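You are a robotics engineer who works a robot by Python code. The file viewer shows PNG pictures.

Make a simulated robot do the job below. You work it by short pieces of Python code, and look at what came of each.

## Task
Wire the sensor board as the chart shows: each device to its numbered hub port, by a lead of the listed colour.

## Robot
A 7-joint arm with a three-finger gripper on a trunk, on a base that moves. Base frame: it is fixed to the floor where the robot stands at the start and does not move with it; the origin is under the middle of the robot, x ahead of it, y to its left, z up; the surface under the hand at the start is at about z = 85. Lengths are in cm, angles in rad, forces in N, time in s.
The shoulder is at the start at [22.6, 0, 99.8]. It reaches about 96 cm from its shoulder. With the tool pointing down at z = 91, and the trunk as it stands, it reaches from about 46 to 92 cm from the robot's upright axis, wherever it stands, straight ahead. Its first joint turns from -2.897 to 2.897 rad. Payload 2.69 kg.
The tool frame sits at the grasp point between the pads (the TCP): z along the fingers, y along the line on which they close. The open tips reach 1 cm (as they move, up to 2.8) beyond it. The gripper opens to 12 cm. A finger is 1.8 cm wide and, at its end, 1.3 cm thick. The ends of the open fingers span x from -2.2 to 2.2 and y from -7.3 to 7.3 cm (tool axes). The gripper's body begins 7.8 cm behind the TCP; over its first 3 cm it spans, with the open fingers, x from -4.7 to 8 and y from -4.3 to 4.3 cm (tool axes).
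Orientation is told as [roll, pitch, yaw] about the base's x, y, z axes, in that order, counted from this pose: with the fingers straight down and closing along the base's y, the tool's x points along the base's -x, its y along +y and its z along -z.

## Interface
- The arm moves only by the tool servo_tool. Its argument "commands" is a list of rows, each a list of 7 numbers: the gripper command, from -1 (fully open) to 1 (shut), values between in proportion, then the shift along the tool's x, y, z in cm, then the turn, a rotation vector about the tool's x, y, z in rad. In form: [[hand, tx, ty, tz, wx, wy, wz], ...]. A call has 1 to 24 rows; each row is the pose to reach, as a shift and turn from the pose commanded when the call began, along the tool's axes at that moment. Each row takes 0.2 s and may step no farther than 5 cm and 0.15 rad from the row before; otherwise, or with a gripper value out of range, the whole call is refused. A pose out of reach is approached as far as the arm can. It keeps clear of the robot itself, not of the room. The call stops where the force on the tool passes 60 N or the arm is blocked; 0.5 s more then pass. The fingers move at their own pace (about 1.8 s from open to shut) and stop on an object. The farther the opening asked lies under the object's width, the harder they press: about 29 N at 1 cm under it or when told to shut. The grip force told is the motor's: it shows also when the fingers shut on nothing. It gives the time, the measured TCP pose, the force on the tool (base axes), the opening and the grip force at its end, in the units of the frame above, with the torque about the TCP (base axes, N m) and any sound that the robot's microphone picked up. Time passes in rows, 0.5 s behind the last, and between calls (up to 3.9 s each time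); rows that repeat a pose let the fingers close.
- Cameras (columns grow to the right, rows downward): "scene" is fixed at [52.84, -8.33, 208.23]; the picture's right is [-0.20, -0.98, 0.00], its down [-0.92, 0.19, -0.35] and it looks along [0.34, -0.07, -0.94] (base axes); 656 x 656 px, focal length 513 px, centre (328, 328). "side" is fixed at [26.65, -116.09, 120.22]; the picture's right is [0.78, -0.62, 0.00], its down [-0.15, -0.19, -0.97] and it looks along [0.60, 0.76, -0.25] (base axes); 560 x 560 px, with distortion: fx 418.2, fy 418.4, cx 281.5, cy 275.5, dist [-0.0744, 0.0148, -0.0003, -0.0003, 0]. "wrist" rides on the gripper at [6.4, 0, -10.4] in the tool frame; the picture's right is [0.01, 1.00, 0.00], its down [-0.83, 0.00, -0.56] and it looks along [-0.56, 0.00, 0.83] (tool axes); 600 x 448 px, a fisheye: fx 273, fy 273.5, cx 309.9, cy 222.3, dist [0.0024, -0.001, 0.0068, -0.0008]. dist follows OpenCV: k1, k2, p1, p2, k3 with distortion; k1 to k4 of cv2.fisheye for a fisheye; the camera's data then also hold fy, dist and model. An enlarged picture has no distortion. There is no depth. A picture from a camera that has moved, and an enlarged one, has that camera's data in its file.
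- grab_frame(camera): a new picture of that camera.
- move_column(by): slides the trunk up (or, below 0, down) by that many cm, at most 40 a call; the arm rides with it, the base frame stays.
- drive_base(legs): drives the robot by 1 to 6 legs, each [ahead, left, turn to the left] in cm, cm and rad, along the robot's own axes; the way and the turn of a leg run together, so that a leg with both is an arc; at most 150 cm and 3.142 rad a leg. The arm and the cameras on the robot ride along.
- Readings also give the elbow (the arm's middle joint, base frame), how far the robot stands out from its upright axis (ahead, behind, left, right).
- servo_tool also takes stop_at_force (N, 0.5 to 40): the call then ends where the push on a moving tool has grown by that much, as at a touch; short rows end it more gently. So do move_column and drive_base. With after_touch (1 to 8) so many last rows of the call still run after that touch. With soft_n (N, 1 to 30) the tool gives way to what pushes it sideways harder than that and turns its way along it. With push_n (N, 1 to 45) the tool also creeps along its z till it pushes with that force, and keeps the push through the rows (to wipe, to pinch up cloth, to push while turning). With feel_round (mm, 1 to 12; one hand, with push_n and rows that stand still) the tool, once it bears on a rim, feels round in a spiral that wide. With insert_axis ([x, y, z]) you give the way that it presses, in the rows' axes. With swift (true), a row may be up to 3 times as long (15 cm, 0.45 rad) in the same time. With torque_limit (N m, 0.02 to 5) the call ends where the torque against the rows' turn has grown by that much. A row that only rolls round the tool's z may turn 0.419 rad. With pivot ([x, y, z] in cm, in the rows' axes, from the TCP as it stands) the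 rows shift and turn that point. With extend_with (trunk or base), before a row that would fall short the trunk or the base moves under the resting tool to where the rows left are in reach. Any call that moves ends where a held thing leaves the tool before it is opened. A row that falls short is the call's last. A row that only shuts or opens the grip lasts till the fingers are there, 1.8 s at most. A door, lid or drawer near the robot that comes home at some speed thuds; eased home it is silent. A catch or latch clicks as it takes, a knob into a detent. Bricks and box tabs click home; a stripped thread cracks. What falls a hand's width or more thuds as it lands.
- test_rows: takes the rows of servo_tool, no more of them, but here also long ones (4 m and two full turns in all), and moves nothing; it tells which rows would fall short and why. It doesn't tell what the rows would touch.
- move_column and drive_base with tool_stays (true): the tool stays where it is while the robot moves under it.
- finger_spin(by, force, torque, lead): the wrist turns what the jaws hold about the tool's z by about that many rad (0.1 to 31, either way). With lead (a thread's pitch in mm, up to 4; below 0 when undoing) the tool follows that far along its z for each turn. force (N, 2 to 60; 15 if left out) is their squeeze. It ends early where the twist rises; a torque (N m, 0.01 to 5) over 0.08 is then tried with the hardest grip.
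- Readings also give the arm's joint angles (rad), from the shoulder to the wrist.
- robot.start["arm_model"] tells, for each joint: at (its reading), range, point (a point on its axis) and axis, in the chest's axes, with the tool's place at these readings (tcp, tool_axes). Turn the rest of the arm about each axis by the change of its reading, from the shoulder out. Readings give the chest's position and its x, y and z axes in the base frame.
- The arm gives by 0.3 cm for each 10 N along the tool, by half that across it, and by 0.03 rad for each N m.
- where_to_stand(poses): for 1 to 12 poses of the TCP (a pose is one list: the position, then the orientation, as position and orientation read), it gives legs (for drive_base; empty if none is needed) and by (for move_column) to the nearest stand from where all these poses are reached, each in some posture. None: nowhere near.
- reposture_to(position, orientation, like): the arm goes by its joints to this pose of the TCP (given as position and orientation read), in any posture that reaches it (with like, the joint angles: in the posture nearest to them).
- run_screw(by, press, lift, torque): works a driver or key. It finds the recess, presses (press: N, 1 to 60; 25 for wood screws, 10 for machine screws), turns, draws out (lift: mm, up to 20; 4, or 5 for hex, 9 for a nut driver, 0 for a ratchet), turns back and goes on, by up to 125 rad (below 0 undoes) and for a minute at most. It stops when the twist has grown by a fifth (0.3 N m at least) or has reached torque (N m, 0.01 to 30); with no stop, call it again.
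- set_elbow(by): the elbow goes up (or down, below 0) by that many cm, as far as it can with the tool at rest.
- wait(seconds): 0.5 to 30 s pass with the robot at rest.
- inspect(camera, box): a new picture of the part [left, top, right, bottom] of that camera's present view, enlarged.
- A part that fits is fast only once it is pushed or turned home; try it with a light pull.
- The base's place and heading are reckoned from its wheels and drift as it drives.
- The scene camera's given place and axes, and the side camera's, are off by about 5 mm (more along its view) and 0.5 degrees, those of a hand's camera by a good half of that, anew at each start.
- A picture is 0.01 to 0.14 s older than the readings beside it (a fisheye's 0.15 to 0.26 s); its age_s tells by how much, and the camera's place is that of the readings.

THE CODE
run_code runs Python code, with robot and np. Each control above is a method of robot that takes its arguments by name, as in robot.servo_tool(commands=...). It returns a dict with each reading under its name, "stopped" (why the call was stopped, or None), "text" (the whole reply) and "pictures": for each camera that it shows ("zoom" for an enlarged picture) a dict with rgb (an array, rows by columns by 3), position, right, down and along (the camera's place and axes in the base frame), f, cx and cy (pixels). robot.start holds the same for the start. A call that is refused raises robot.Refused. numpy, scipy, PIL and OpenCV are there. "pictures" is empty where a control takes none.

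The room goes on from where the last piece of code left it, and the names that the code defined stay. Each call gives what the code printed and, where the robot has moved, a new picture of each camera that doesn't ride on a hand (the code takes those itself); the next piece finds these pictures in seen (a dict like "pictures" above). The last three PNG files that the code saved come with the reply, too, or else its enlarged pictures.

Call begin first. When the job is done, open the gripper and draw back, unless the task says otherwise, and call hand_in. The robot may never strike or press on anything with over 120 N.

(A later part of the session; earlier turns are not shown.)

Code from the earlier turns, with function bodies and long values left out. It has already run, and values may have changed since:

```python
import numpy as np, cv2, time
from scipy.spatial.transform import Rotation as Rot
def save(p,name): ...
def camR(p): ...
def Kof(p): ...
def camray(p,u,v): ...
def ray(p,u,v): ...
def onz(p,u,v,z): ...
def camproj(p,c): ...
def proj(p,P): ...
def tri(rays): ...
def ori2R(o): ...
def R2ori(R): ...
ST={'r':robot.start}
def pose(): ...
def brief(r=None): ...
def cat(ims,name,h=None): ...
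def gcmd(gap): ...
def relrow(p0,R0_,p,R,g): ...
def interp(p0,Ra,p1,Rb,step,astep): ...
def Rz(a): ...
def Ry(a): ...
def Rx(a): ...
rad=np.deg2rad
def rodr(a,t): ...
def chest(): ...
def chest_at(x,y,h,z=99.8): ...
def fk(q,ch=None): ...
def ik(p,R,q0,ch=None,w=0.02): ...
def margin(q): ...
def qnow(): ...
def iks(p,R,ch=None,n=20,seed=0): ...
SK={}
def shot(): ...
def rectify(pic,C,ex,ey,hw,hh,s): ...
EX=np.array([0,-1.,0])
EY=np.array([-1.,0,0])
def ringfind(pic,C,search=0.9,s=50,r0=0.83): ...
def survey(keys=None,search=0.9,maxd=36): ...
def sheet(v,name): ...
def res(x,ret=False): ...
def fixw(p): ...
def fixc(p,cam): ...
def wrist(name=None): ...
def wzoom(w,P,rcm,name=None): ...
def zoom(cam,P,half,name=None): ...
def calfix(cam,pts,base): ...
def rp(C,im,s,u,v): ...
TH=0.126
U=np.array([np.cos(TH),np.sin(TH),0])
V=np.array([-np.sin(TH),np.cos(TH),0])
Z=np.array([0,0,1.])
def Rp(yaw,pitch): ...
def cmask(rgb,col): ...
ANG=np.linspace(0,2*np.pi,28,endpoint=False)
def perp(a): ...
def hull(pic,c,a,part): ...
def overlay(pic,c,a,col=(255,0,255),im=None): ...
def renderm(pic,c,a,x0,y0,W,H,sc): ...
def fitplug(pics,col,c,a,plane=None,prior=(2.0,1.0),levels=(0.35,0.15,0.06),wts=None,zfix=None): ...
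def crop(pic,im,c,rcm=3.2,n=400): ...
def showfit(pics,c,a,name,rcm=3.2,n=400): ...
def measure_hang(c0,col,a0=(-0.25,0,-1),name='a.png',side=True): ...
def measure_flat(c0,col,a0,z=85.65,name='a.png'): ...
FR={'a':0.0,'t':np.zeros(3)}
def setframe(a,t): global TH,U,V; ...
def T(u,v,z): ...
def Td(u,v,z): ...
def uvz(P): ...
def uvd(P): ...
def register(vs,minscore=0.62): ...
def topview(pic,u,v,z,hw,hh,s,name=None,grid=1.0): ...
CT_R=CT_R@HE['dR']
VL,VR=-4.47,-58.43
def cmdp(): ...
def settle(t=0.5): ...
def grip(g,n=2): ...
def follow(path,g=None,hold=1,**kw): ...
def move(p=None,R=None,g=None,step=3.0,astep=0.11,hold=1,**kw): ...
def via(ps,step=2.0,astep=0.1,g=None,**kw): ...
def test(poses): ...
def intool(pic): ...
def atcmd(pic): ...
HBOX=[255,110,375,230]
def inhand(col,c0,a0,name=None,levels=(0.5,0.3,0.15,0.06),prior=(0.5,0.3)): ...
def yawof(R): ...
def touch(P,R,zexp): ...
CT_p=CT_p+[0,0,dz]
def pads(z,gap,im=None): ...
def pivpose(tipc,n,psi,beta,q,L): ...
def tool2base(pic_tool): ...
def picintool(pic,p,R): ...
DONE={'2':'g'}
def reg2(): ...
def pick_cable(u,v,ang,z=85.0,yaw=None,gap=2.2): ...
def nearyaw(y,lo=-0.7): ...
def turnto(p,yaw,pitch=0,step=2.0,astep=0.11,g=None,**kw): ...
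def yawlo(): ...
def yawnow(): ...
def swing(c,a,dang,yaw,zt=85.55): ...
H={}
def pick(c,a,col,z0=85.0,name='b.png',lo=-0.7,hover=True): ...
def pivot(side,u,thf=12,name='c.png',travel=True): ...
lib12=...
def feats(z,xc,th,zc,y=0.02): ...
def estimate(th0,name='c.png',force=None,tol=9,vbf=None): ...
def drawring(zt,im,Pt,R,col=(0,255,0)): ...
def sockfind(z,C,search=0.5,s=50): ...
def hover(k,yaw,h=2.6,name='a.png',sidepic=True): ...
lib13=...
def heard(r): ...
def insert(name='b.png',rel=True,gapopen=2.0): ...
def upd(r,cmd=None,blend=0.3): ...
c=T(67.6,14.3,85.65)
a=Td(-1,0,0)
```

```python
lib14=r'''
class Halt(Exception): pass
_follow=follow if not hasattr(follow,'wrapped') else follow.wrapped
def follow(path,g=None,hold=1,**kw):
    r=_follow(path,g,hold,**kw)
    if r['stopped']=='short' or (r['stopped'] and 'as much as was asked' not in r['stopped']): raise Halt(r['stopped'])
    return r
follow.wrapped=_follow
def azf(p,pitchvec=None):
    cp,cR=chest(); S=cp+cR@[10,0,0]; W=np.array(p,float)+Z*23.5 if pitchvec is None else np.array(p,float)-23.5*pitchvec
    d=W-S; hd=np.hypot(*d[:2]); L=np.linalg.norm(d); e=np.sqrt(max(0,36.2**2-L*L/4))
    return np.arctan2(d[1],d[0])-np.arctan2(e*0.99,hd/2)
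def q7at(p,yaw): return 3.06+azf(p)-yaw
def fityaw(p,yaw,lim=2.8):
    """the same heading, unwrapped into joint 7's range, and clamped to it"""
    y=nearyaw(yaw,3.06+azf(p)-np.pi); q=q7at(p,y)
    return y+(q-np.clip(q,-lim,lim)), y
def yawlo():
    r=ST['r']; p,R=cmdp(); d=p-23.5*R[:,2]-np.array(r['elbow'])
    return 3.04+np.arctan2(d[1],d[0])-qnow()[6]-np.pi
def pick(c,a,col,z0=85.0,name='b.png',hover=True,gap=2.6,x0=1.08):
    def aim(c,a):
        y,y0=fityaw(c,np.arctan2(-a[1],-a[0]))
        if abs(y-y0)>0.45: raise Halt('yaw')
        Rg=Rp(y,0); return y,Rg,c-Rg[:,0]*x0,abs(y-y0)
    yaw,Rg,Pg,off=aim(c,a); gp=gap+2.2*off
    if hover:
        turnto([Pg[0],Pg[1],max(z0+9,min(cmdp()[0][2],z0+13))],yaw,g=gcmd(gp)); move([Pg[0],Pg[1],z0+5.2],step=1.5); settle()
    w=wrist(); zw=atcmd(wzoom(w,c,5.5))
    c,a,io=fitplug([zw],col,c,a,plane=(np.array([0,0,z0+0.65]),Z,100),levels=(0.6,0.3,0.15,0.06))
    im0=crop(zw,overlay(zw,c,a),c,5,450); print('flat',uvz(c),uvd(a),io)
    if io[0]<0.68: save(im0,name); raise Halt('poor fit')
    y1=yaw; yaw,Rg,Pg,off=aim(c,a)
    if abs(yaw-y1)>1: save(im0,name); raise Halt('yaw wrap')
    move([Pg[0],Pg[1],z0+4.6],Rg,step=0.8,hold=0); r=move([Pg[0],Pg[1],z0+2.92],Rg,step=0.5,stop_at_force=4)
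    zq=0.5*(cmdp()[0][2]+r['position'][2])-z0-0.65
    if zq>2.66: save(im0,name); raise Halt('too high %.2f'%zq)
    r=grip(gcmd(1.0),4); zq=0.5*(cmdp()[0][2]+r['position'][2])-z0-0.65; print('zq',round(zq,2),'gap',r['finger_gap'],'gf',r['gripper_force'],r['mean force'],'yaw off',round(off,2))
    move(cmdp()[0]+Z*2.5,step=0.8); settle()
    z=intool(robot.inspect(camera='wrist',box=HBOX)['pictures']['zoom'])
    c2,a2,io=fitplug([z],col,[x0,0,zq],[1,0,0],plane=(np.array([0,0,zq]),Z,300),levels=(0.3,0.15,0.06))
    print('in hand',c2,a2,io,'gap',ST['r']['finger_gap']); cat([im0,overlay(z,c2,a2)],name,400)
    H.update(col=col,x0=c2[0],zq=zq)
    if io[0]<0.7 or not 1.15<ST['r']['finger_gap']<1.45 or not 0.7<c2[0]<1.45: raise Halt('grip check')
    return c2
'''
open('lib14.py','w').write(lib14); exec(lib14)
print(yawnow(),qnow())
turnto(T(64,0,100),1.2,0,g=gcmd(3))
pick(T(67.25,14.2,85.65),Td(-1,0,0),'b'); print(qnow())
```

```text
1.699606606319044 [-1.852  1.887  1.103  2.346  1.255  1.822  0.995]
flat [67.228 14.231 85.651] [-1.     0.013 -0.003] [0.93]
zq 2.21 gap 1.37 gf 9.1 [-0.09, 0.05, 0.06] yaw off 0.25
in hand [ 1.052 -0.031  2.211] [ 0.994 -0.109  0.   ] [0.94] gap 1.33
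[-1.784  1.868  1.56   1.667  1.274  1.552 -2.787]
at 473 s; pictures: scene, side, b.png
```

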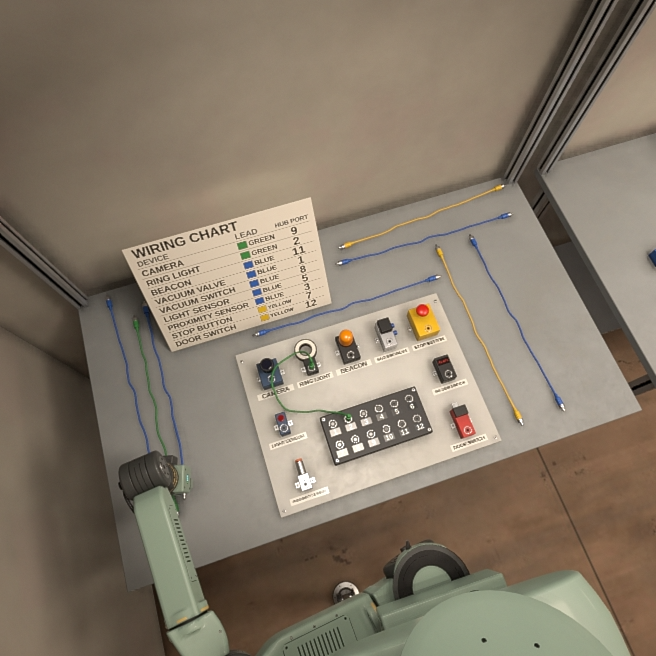

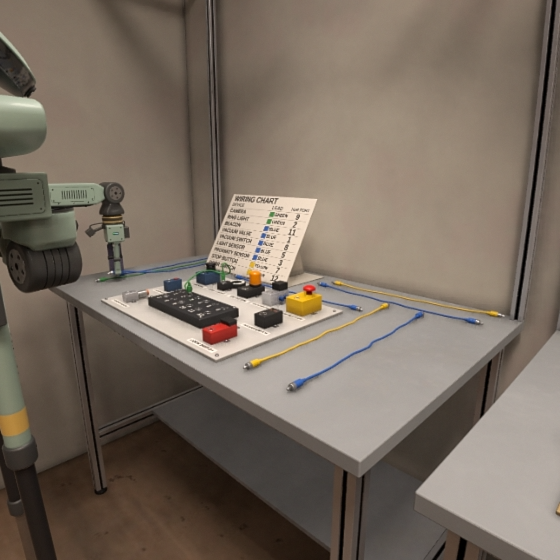

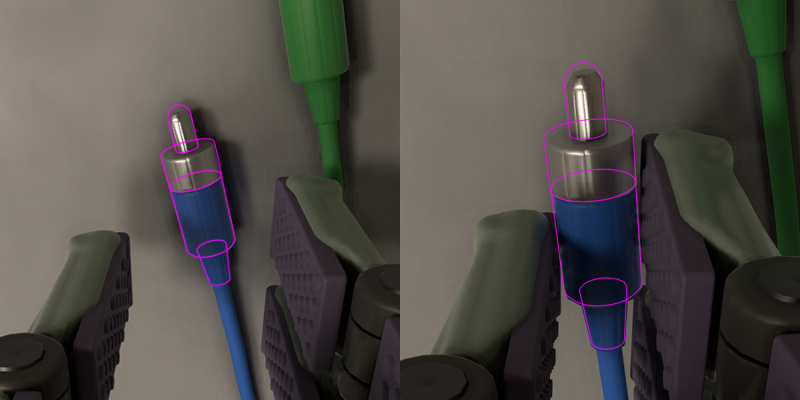

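```python
print(yawnow())
turnto(T(60,13,97),5.4,step=1.2); turnto(T(56,10,99),3.5,step=1.2); turnto(T(57,3,97),1.7,step=1.2); settle(); w=wrist('w.png')
z=pivot('L',61,thf=16); estimate(10)
```

```text
6.1533965697863025
pivot F [0.2, 3.4, 1.0] [0.4, 0.2, -0.2]
gap 1.25
boundary 252.5 cone base 350 theta meas 1.2 used 16 c [0.862 0.02  2.405] tip [1.496 0.02  4.616]
boundary 252.5 cone base 351 theta meas 1.5 used 1.5 c [0.894 0.02  2.413] tip [0.955 0.02  4.712]
at 499 s; pictures: scene, side, w.png, c.png
```

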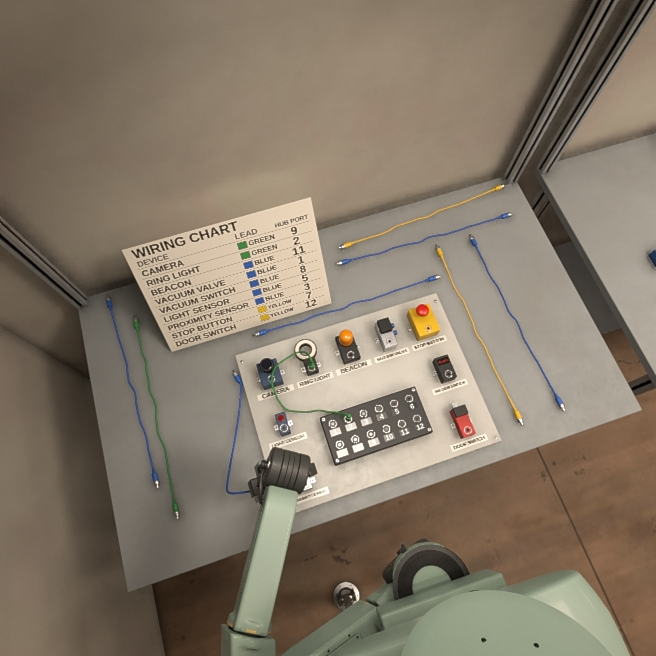

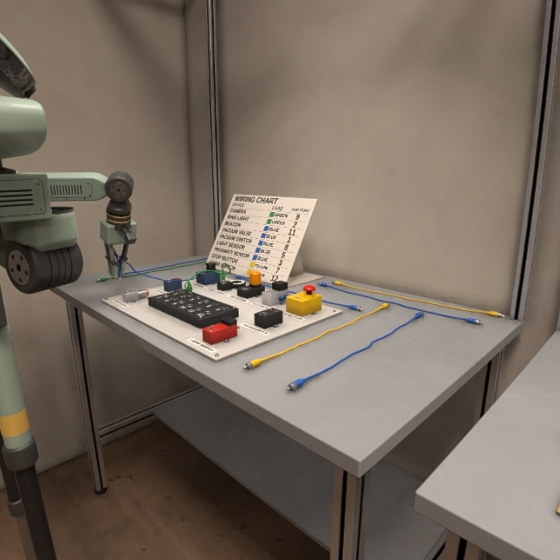

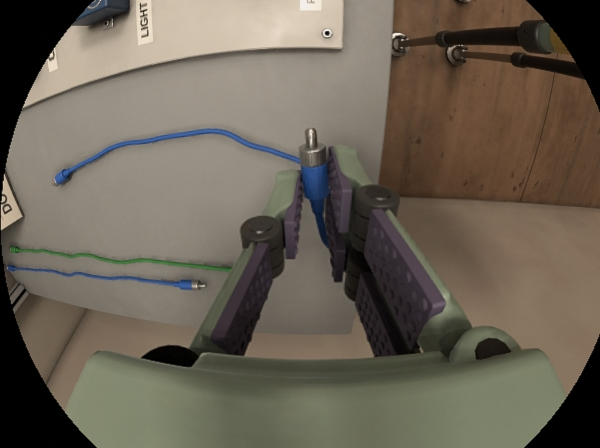

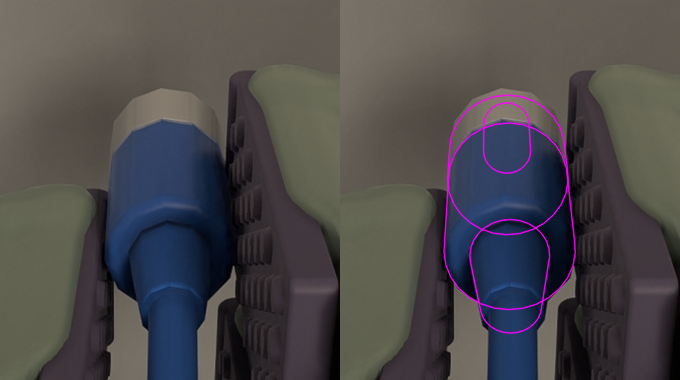

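```python
turnto(T(63,-6,99),1.7,-H['th'],step=1.5); turnto(T(69,-21,100),TH,-H['th'],step=1.5)
estimate(3); hover('1',TH); brief(); print(qnow())
```

```text
boundary 251.5 cone base 350 theta meas 1.5 used 1.5 c [0.905 0.02  2.413] tip [0.966 0.02  4.712]
socket 1 offset [0.083 0.171] score 0.52
t 506.6 p [73.18, -12.44, 95.59] o [0.003, -0.027, 0.131] F [-0.4, -0.4, 0.3] T [-0.02, 0.02, -0.04] gap 1.2 gf 23.4 stop None
[-1.335  1.824  1.213  2.204  1.176  1.684  2.178]
at 507 s; pictures: scene, side, c.png, a.png
```

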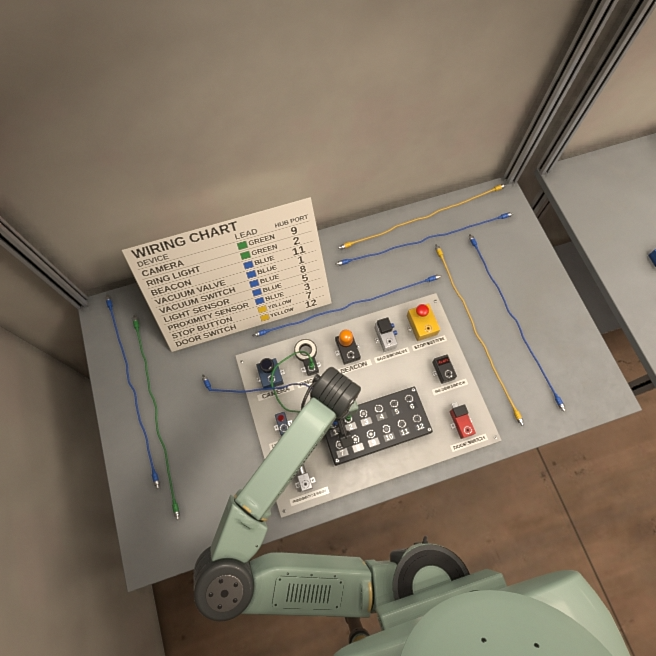

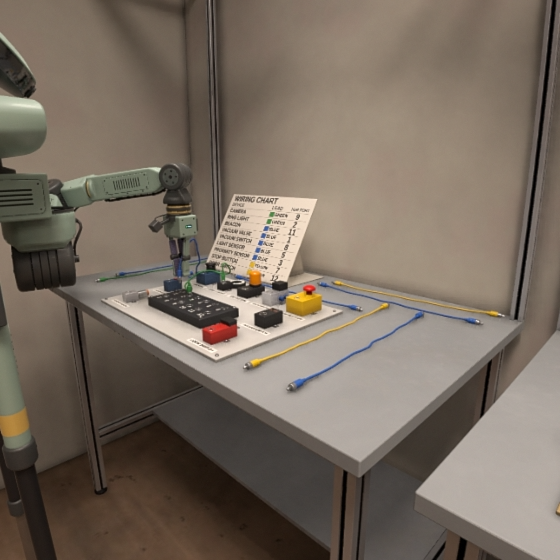

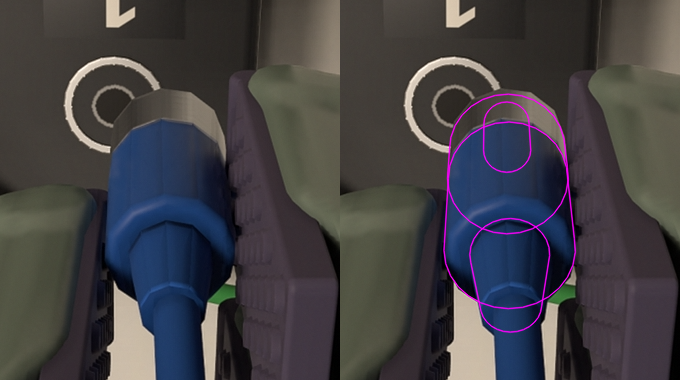

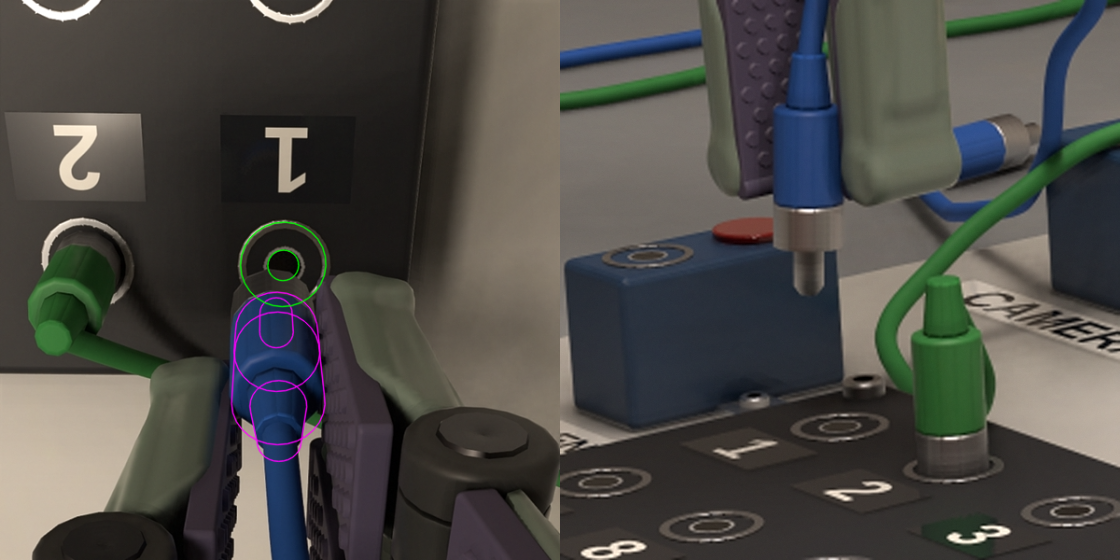

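```python
estimate(3,tol=12); zs=zoom('side',SK['1']+Z*2.7,19,'a.png')
```

```text
boundary 225.5 cone base 330 theta meas 4.1 used 4.1 c [1.176 0.02  2.412] tip [1.342 0.02  4.706]
at 507 s; pictures: c.png, a.png
```

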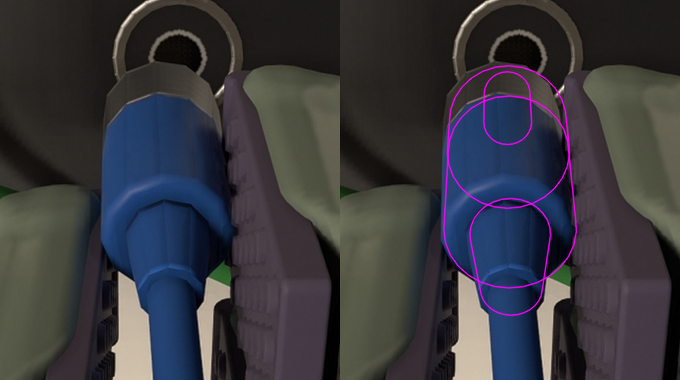

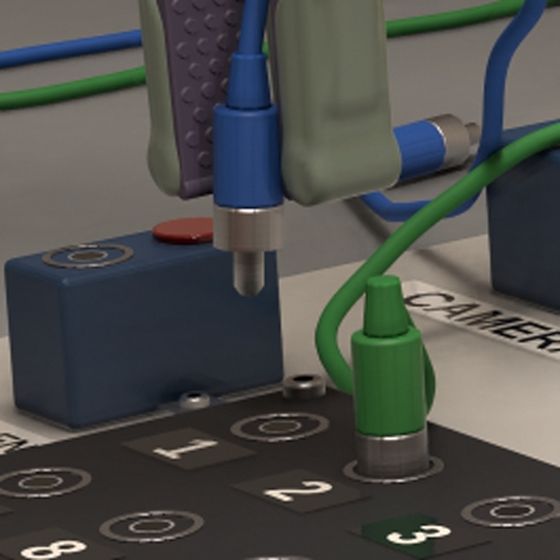

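```python
ST['noblend']=True
Ri=Rp(TH,-rad(3.5)); tgt=H['tgt'].copy()
def tipnow():
    estimate(4,tol=12); return H['tip']+[0.05,-0.05,0]
tip=H['tip']+[0.05,-0.05,0]
r=move(tgt+Z*0.35-Ri@tip,Ri,g=gcmd(0.8),step=0.9,hold=0); brief()
tip=tipnow()
if ST['r']['finger_gap']>1.0:
    move(tgt+Z*0.25-Ri@tip,Ri,step=0.5,hold=0)
    r=move(tgt+Z*(-0.6)-Ri@tip,Ri,step=0.25,hold=2); brief(); print(uvd(np.array(r['mean force'])),(pose()[0]+pose()[1]@tip)[2]-tgt[2])
    tip=tipnow()
zs=zoom('side',SK['1']+Z*2.0,19,'a.png')
```

```text
t 507.7 p [73.71, -12.17, 93.33] o [0.003, -0.056, 0.131] F [1.5, -0.1, -0.2] T [0.01, -0.01, 0.02] gap 1.2 gf 9.9 stop None
boundary 225.5 cone base 329 theta meas 3.8 used 3.8 c [1.177 0.02  2.413] tip [1.33  0.02  4.707]
t 509.6 p [73.7, -12.13, 92.57] o [0.004, -0.056, 0.131] F [-0.2, 0.6, 3.8] T [0.03, 0.08, -0.01] gap 1.2 gf 9.9 stop None
[0.303 1.08  4.2  ] -0.462733193166585
boundary 225.5 cone base 321 theta meas 1.0 used 1.0 c [1.189 0.02  2.413] tip [1.231 0.02  4.713]
at 510 s; pictures: scene, side, c.png, a.png
```

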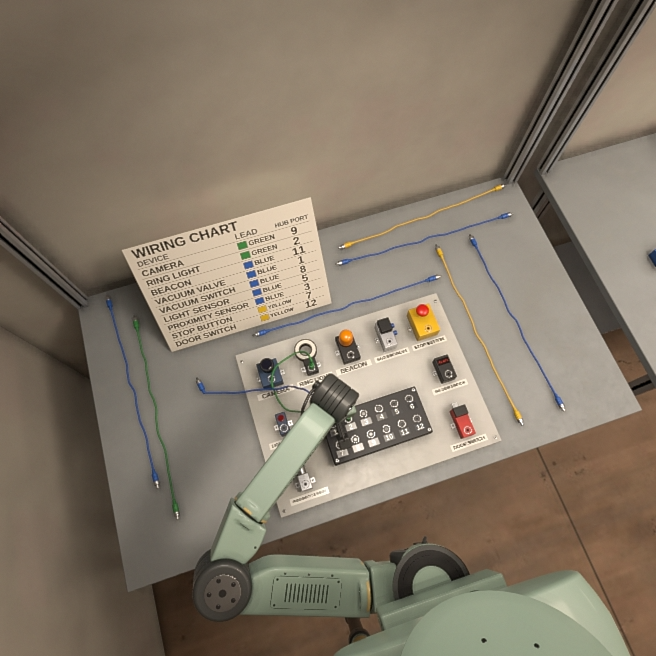

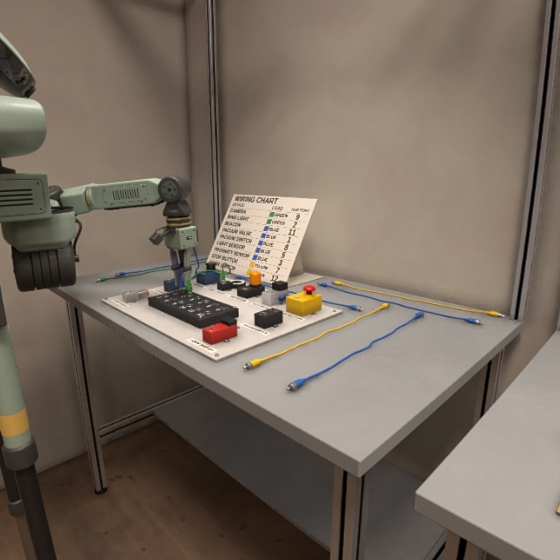

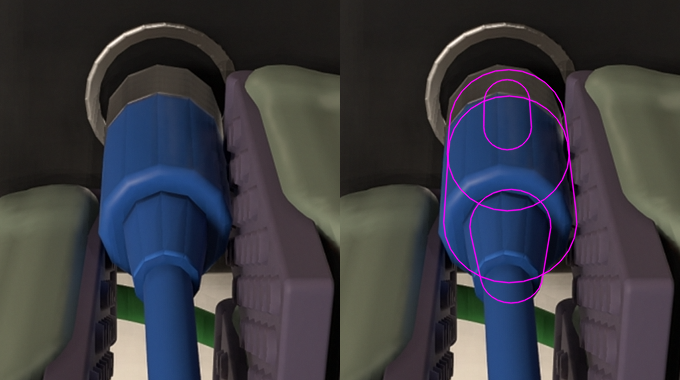

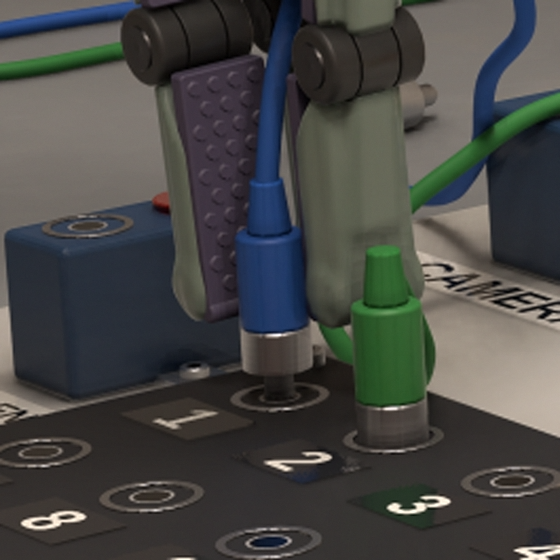

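```python
p0,R=cmdp()
for d in [0.25,0.5,0.7,0.9,1.05,1.2]:
    r=move(p0-Z*d,R,step=0.1,hold=2); F=np.array(r['mean force']); print(d,round(pose()[0][2],2),uvd(F),r['finger_gap'],heard(r))
    if F[2]>14: break
tipnow(); zs=zoom('side',SK['1']+Z*2.0,19,'a.png')
```

```text
0.25 92.27 [-0.114  1.286  7.44 ] 1.16 []
0.5 92.05 [0.388 1.956 8.38 ] 1.16 []
0.7 91.85 [0.891 2.949 7.57 ] 1.16 ['heard: snap']
0.9 91.83 [0.712 1.662 9.67 ] 1.16 []
1.05 91.74 [ 1.553  0.997 11.48 ] 1.13 []
1.2 91.69 [ 3.246  1.299 11.99 ] 1.07 []
boundary 226.5 cone base 323 theta meas 1.4 used 1.4 c [1.177 0.02  2.413] tip [1.231 0.02  4.712]
at 516 s; pictures: scene, side, c.png, a.png
```

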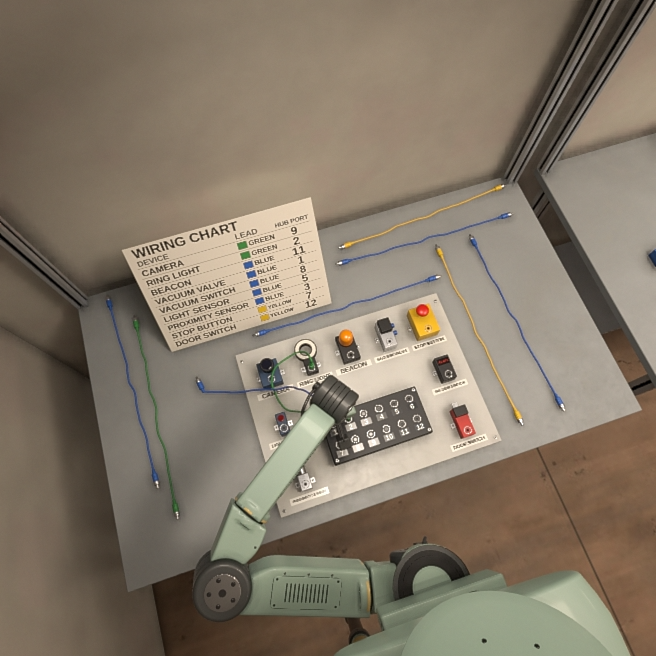

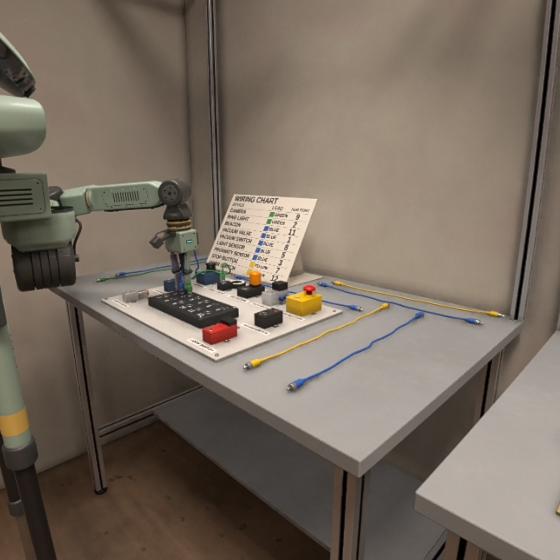

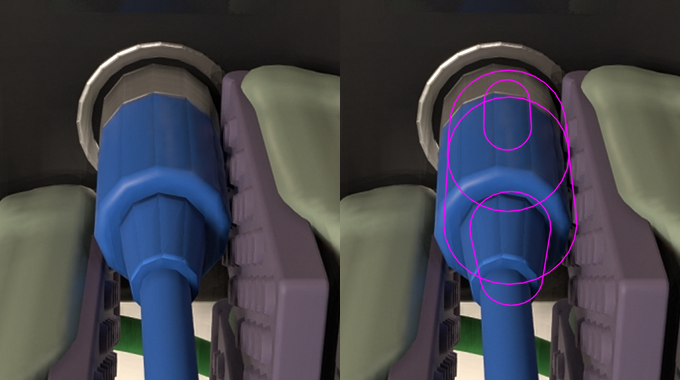

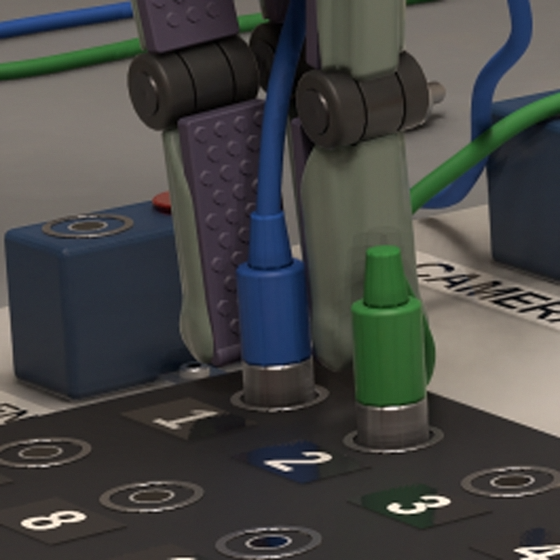

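```python
move(p0-Z*0.75,R,step=0.2); grip(gcmd(1.9),3); ST['noblend']=False; ST['cmd']=pose()
xh=Rz(TH)@np.array([-1.,0,0])
move(cmdp()[0]+xh*0.55,step=0.3); grip(gcmd(0.7),3); ST['noblend']=True; F0=np.array(ST['r']['mean force'])
r=move(cmdp()[0]+Z*0.13,step=0.1,hold=3); print('pull',F0,r['mean force'],heard(r)); r=move(cmdp()[0]-Z*0.3,step=0.1,hold=3); print(r['mean force'],heard(r))
grip(gcmd(2.0),3); ST['noblend']=False; DONE['1']='b'
move(cmdp()[0]+Z*4.5,step=0.6,stop_at_force=4); move(cmdp()[0]+Z*8,step=1.5,stop_at_force=3)
setframe(FR['a'],FR['t']+Td(0.09,0.17,0))
def overview(name='o.png',u=78,v=-31,hw=62,hh=32,s=10,z=86.5):
    zz=fixc(robot.inspect(camera='scene',box=[70,170,650,600])['pictures']['zoom'],'scene'); return topview(zz,u,v,z,hw,hh,s,name,4)
turnto(T(82,5,103),1.5,0,g=gcmd(7)); settle()
w=wrist(); z=wzoom(w,T(86,8,85.3),12); im=topview(z,86,8,85.65,9,9,30); cat([zoom('side',SK['1']+Z*4,30),im],'a.png')
```

```text
pull [-0.23  0.22 -0.02] [0.05, 0.15, -2.76] []
[-0.44, 0.11, 4.75] []
at 534 s; pictures: scene, side, a.png
```

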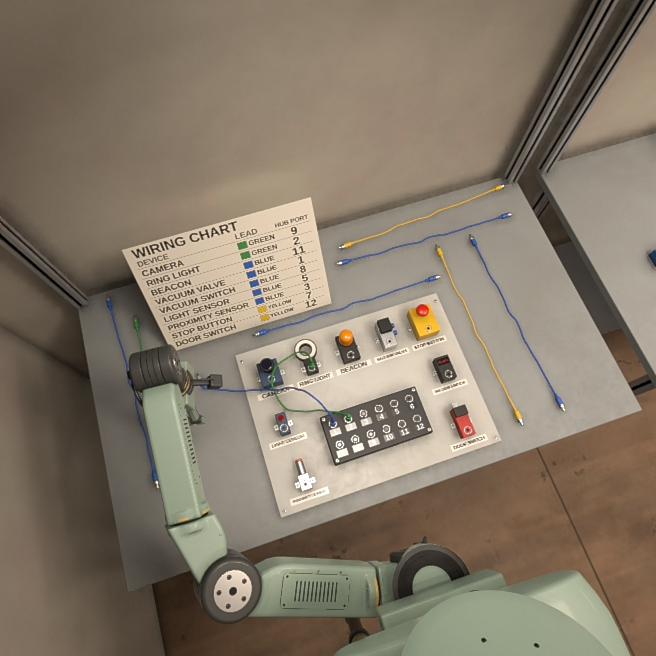

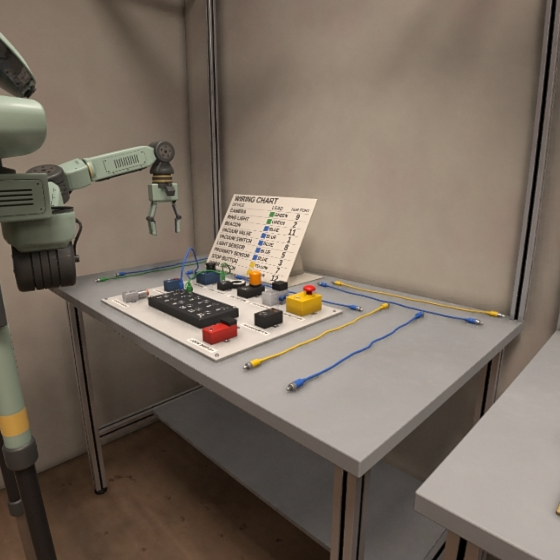

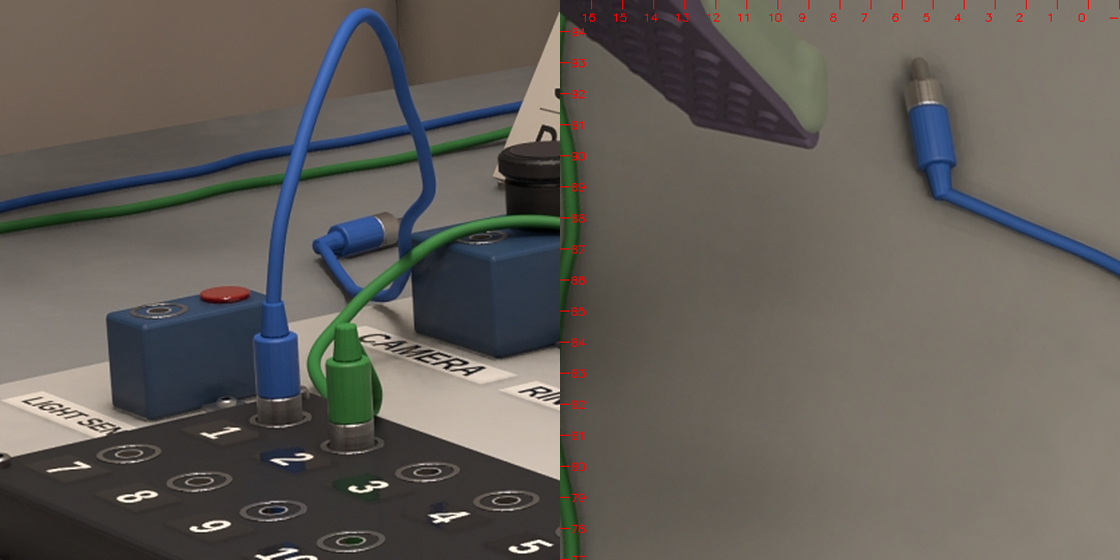

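```python
def swing(c,a,dang,zt=85.55,z0=85.0):
    J=c-2.3*a; J[2]=0; a=np.array([a[0],a[1],0]); P=J+a*3.3
    base=np.arctan2(-a[1],-a[0]); opts=[]
    for y in base+np.pi*np.arange(-2,5):
        m=max(abs(q7at(P+Z*88,y)),abs(q7at(P+Z*88,y+dang)))
        if m<2.8: opts.append((abs(np.sin((y-base)/2))*10+abs(y-yawnow())*0.1,y))
    yaw=min(opts)[1]
    turnto(P+Z*max(zt+2.8+5,min(cmdp()[0][2],100)),yaw,g=gcmd(2.2)); move(P+Z*(zt+2.8+1.5),step=1.5,hold=0); move(P+Z*(zt+2.8),step=0.7,stop_at_force=5); grip(gcmd(1.6),2)
    n=int(abs(dang)/0.08)+1
    follow([(J+Rz(dang*i/n)@a*3.3+Z*(zt+2.8),Rp(yaw+dang*i/n,0)) for i in range(1,n+1)])
    grip(gcmd(2.6),2); move(cmdp()[0]+Z*5,step=1.0); settle()
    a2=Rz(dang)@a; return J+2.3*a2+Z*(z0+0.65),a2
c,a,_=measure_flat(T(91,5,85.65),'b',Td(0.98,0.17,0),name=None)
c,a=swing(c,a,rad(60))
c,a,_=measure_flat(c,'b',a,name='a.png')
```

```text
flat [89.297 17.165 85.649] [0.942 0.335 0.   ] uv [90.893  5.085 85.649] [0.84]
flat [87.613 18.593 85.649] [ 0.335  0.942 -0.002] uv [89.408  6.72  85.649] [0.94]
at 548 s; pictures: scene, side, a.png
```

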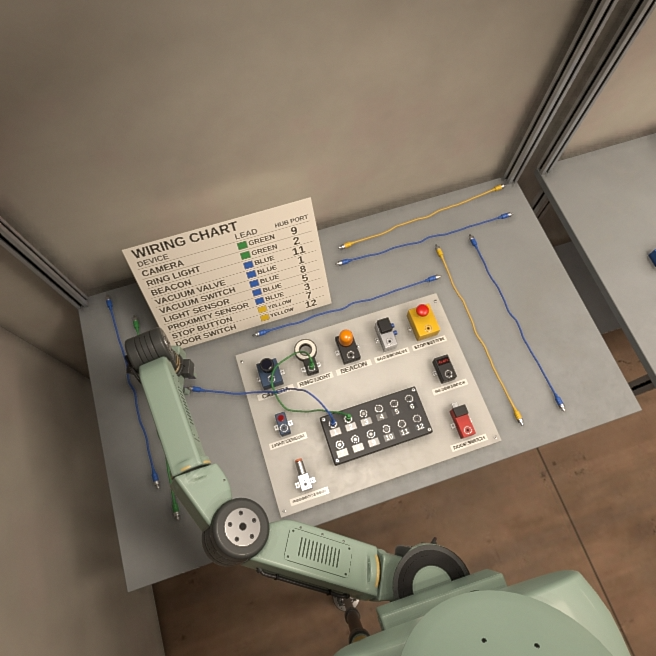

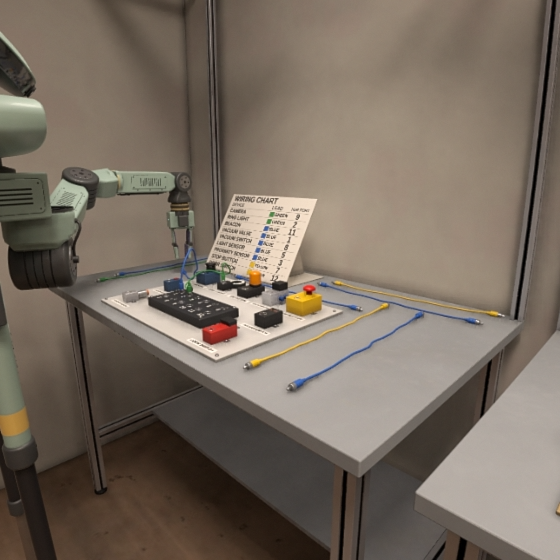

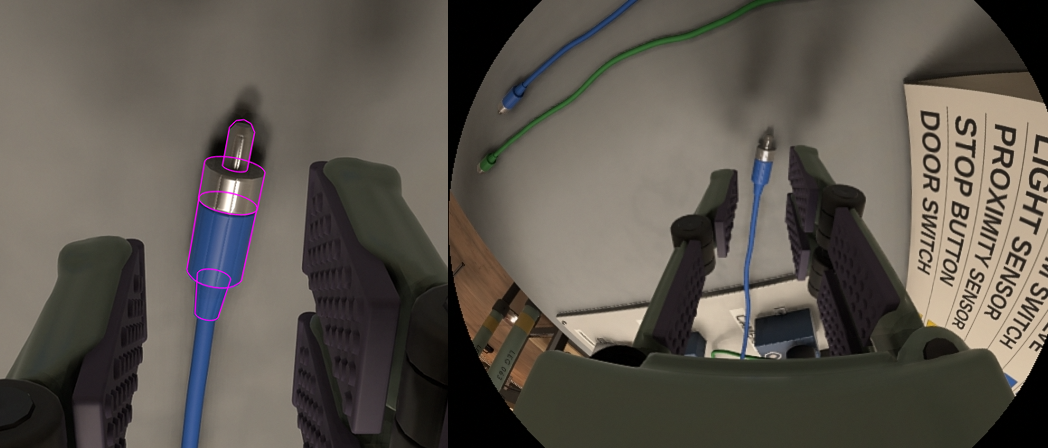

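```python
pick(c,a,'b')
turnto(T(90,3,94),3.0,step=1.2); turnto(T(90,2,93),1.7,step=1.2)
z=pivot('L',89.5,thf=22); estimate(15,tol=12); print(qnow())
```

```text
flat [89.476  6.871 85.649] [ 0.451  0.893 -0.001] [0.94]
zq 2.25 gap 1.3 gf 7.8 [-0.01, -0.08, -0.01] yaw off 0.0
in hand [1.143 0.008 2.251] [ 1.    -0.019  0.   ] [0.85] gap 1.3
STOPPED stopped in row 1: the held thing left the tool; the commanded pose is now the measured one
Traceback (most recent call last):
  File "code62", line 4, in <module>
    z=pivot('L',89.5,thf=22); estimate(15,tol=12); print(qnow())
Halt: stopped in row 1: the held thing left the tool; the commanded pose is now the measured one
at 565 s; pictures: scene, side, b.png
```

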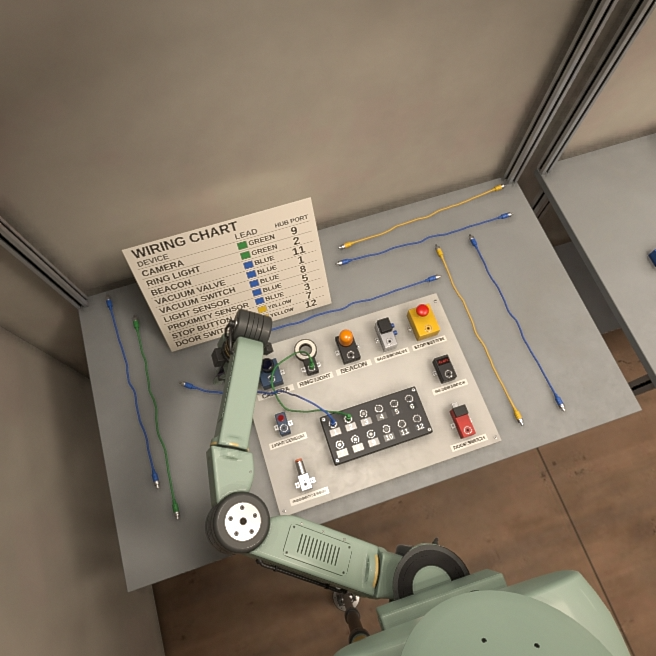

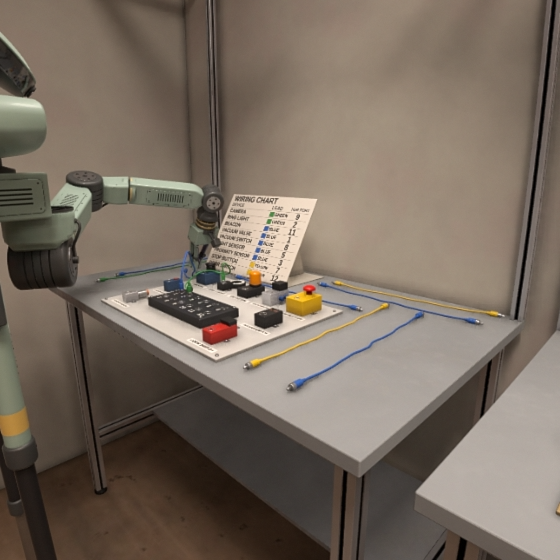

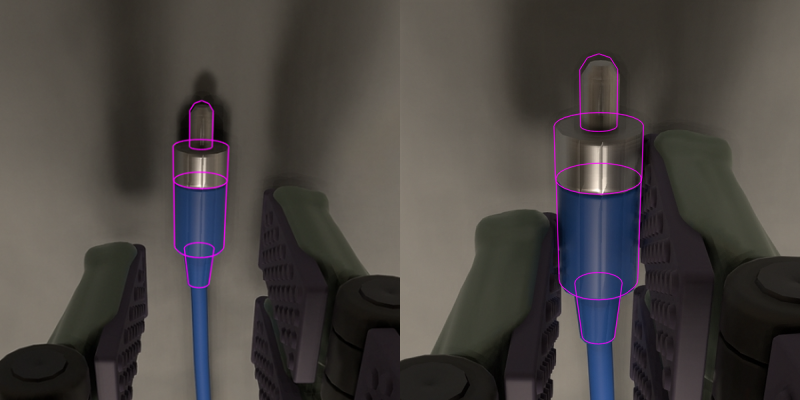

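```python
print(ST['r']['text']); p,R=pose(); print(uvz(p), 'pivot pt',uvz(p+R@[0.85,0,2.25]),'corner',uvz(p+R@[2.2,0,2.8]))
w=wrist('w.png')
```

```text
t: 564.6
position: [88.73, 10.74, 90.75]
orientation: [0.003, -0.433, 1.7]
force: [-0.3, -0.1, -0.5]
torque: [0.02, -0.02, -0.01]
finger_gap: 0.96
gripper_force: 0.0
joint angles: [-1.08, 1.934, 1.723, 1.522, 1.592, 1.628, 1.141]
elbow: [55.02, 7.73, 115.31]
joints allow a turn about the tool's z of: [1.745, -4.189]
trunk travel left (down, up): [-60.8, 0.6]
robot x, y, heading: [16.32, -24.72, 0.101]
stands out: [80.9, 30.6, 35.6, 30.6]
chest position: [28.81, -23.32, 103.13]
chest axes: [[0.9944, 0.1058, 0.0], [-0.1058, 0.9944, 0.0], [0.0, 0.0, 1.0]]
stopped in row 1: the held thing left the tool; the commanded pose is now the measured one
[89.495 -1.212 90.75 ] pivot pt [89.489 -1.039 88.351] corner [89.486 -2.034 87.285]
at 567 s; pictures: w.png
```

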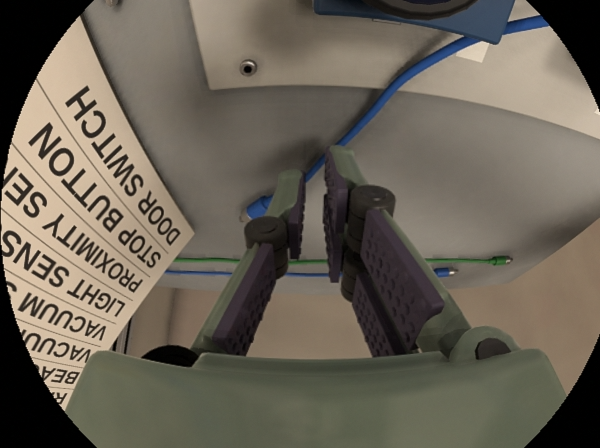

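```python
lib15=r'''
def checkflat(name=None):
    z=intool(robot.inspect(camera='wrist',box=HBOX)['pictures']['zoom'])
    c2,a2,io=fitplug([z],H['col'],[H['x0'],0,H['zq']],[1,0,0],plane=(np.array([0,0,H['zq']]),Z,300),levels=(0.3,0.15,0.06))
    print('check',c2,a2,io,'gap',ST['r']['finger_gap']); im=overlay(z,c2,a2)
    if name: cat([im,wrist()],name,400)
    if io[0]<0.68 or not 1.15<ST['r']['finger_gap']<1.45 or not 0.7<c2[0]<1.45: raise Halt('grip check')
    H['x0']=c2[0]
def pivot(side,u,thf=22,name='c.png'):
    n=-V if side=='L' else V; tipc=T(u,VL+0.27 if side=='L' else VR-0.27,85.36)
    q=np.array([0.85,0,H['zq']]); L=H['x0']+2.3-0.27-0.85
    p0,Rq=pivpose(tipc,n,rad(65),rad(25),q,L)
    yaw=nearyaw(yawof(Rq),0); turnto(p0-n*1.0+Z*2.5,yaw,-rad(25),step=1.3,astep=0.08)
    move(p0-n*0.6,Rq,step=0.5,stop_at_force=6); settle(); checkflat('b2.png')
    L=H['x0']+2.3-0.27-0.85; p0,Rq=pivpose(tipc,n,rad(65),rad(25),q,L)
    grip(gcmd(0.98),3)
    ps=np.linspace(65,0,23); bs=np.interp(ps,[0,30,65],[thf,25,25])
    arc=[pivpose(tipc,n,rad(a),rad(b),q,L) for a,b in zip(ps,bs)]
    r=follow(interp(*cmdp(),p0,Rq,0.15,0.1)+arc[:10],stop_at_force=15); F1=r['force']
    if not r['stopped']: r=follow(arc[10:],stop_at_force=15,hold=2)
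    print('pivot F',F1,r['force'])
    if r['stopped']: raise Halt('pivot force')
    move(cmdp()[0]-n*0.6+Z*0.1,step=0.3,hold=0); grip(gcmd(0.55),3); move(cmdp()[0]+Z*4,step=1); settle(); print('gap',ST['r']['finger_gap'],ST['r']['gripper_force'])
    return estimate(thf-7,name=name,tol=14)
'''
open('lib15.py','w').write(lib15); exec(lib15)
turnto(T(88,3,97),2.5,0,g=gcmd(6)); turnto(T(89,7,97),4.2,0); settle()
c,a,_=measure_flat(T(89.5,8.3,85.65),'b',Td(0.45,0.89,0),name='a.png')
```

```text
flat [84.535 14.585 85.65 ] [ 0.48   0.877 -0.   ] uv [85.835  3.146 85.65 ] [0.0]
at 573 s; pictures: scene, side, a.png
```

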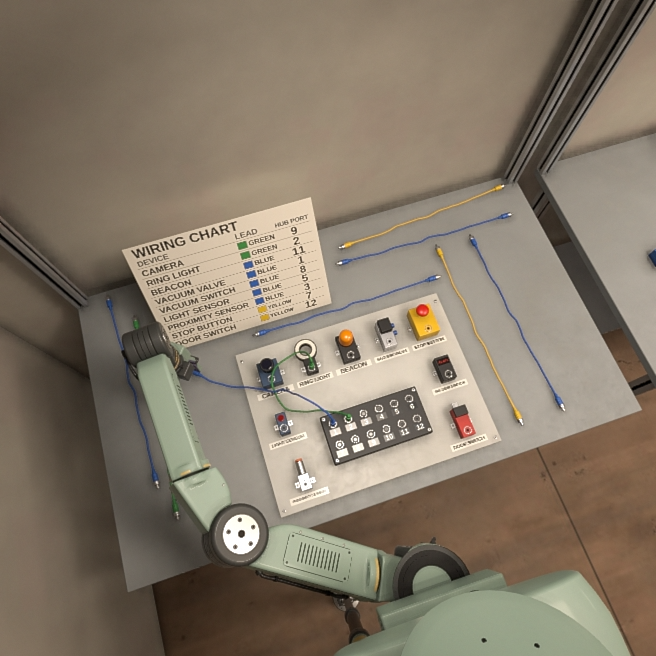

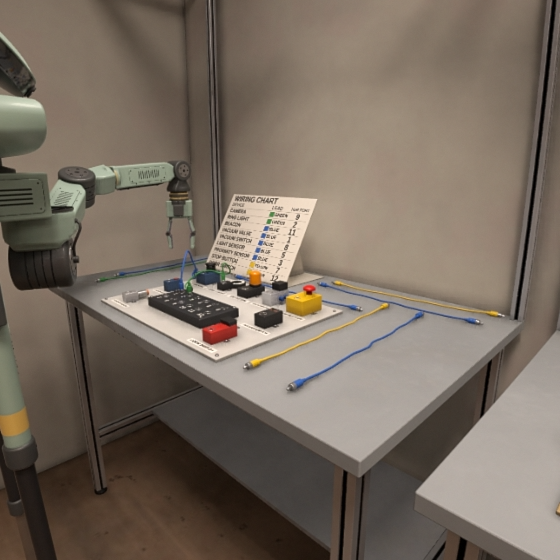

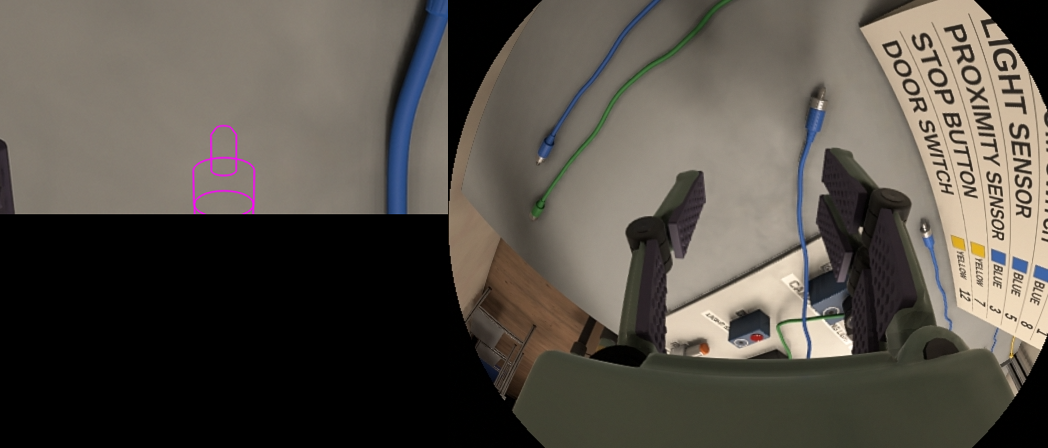

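```python
lib16=r'''
def findplug(col,near,z0=85.0,rad_=9,name='a.png'):
    near=np.array([near[0],near[1],z0+0.65]); w=wrist(); zw=wzoom(w,near,rad_+1); s=20
    im=rectify(zw,near,EX,EY,rad_,rad_,s); M=cmask(im,col); dt=cv2.distanceTransform((M>0.5).astype(np.uint8),cv2.DIST_L2,5)/s
    n,lab,st,cen=cv2.connectedComponentsWithStats((dt>0.47).astype(np.uint8)); best=None; c0=(im.shape[0]-1)/2
    cands=sorted([(np.hypot(*(cen[i]-c0)),i) for i in range(1,n) if 8<st[i,4]<500])
    if not cands: cat([im,w],name); raise Halt('no plug seen')
    i=cands[0][1]; P=near+EX*(cen[i][0]-c0)/s+EY*(cen[i][1]-c0)/s; sc_=[]
    for an in np.arange(0,2*np.pi,0.13):
        a=np.array([np.cos(an),np.sin(an),0]); e=np.array([-a[1],a[0],0])
        def m(ss,tt):
            Q=P-near+a*ss+e*tt; return M[int(np.clip(round(c0+Q@EY*s),0,M.shape[0]-1)),int(np.clip(round(c0+Q@EX*s),0,M.shape[1]-1))]
        sc_.append((sum(m(ss,tt) for ss in(-0.7,0,0.6) for tt in(-0.45,0.45))+2*m(-1.3,0)+2*m(-1.7,0)-sum(m(ss,tt) for ss in (1.3,1.7) for tt in (-0.3,0,0.3))-m(-1.5,0.6)-m(-1.5,-0.6)-m(0,0.85)-m(0,-0.85),an))
    an=max(sc_)[1]; a=np.array([np.cos(an),np.sin(an),0])
    z2=wzoom(w,P,5.5); c,a,io=fitplug([z2],col,P+0.4*a,a,plane=(near,Z,100),levels=(0.35,0.15,0.06))
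    cat([crop(z2,overlay(z2,c,a),c,5,448),w],name); print('found',uvz(c),uvd(a),io); return c,a
'''
open('lib16.py','w').write(lib16); exec(lib16)
settle(2); c,a=findplug('b',T(92,7,0))
pick(c,a,'b'); grip(1,2)
y=yawnow(); print(y)
turnto(T(84,0,104),y,step=1.2); turnto(T(72,2,104),1.7,step=1.0,astep=0.09); turnto(T(62,1,96),1.7,step=1.2); settle(); checkflat('c.png')
```

```text
found [93.782  5.984 85.648] [ 0.735  0.678 -0.001] [0.94]
flat [93.79   6.032 85.648] [ 0.732  0.681 -0.002] [0.94]
zq 2.3 gap 1.28 gf 6.3 [0.01, 0.09, 0.27] yaw off 0.0
in hand [1.182 0.017 2.303] [ 1.    -0.005  0.   ] [0.91] gap 1.28
4.0198193547968435
check [1.163 0.015 2.303] [ 1.    -0.024  0.   ] [0.95] gap 1.28
at 597 s; pictures: scene, side, a.png, b.png, c.png
```

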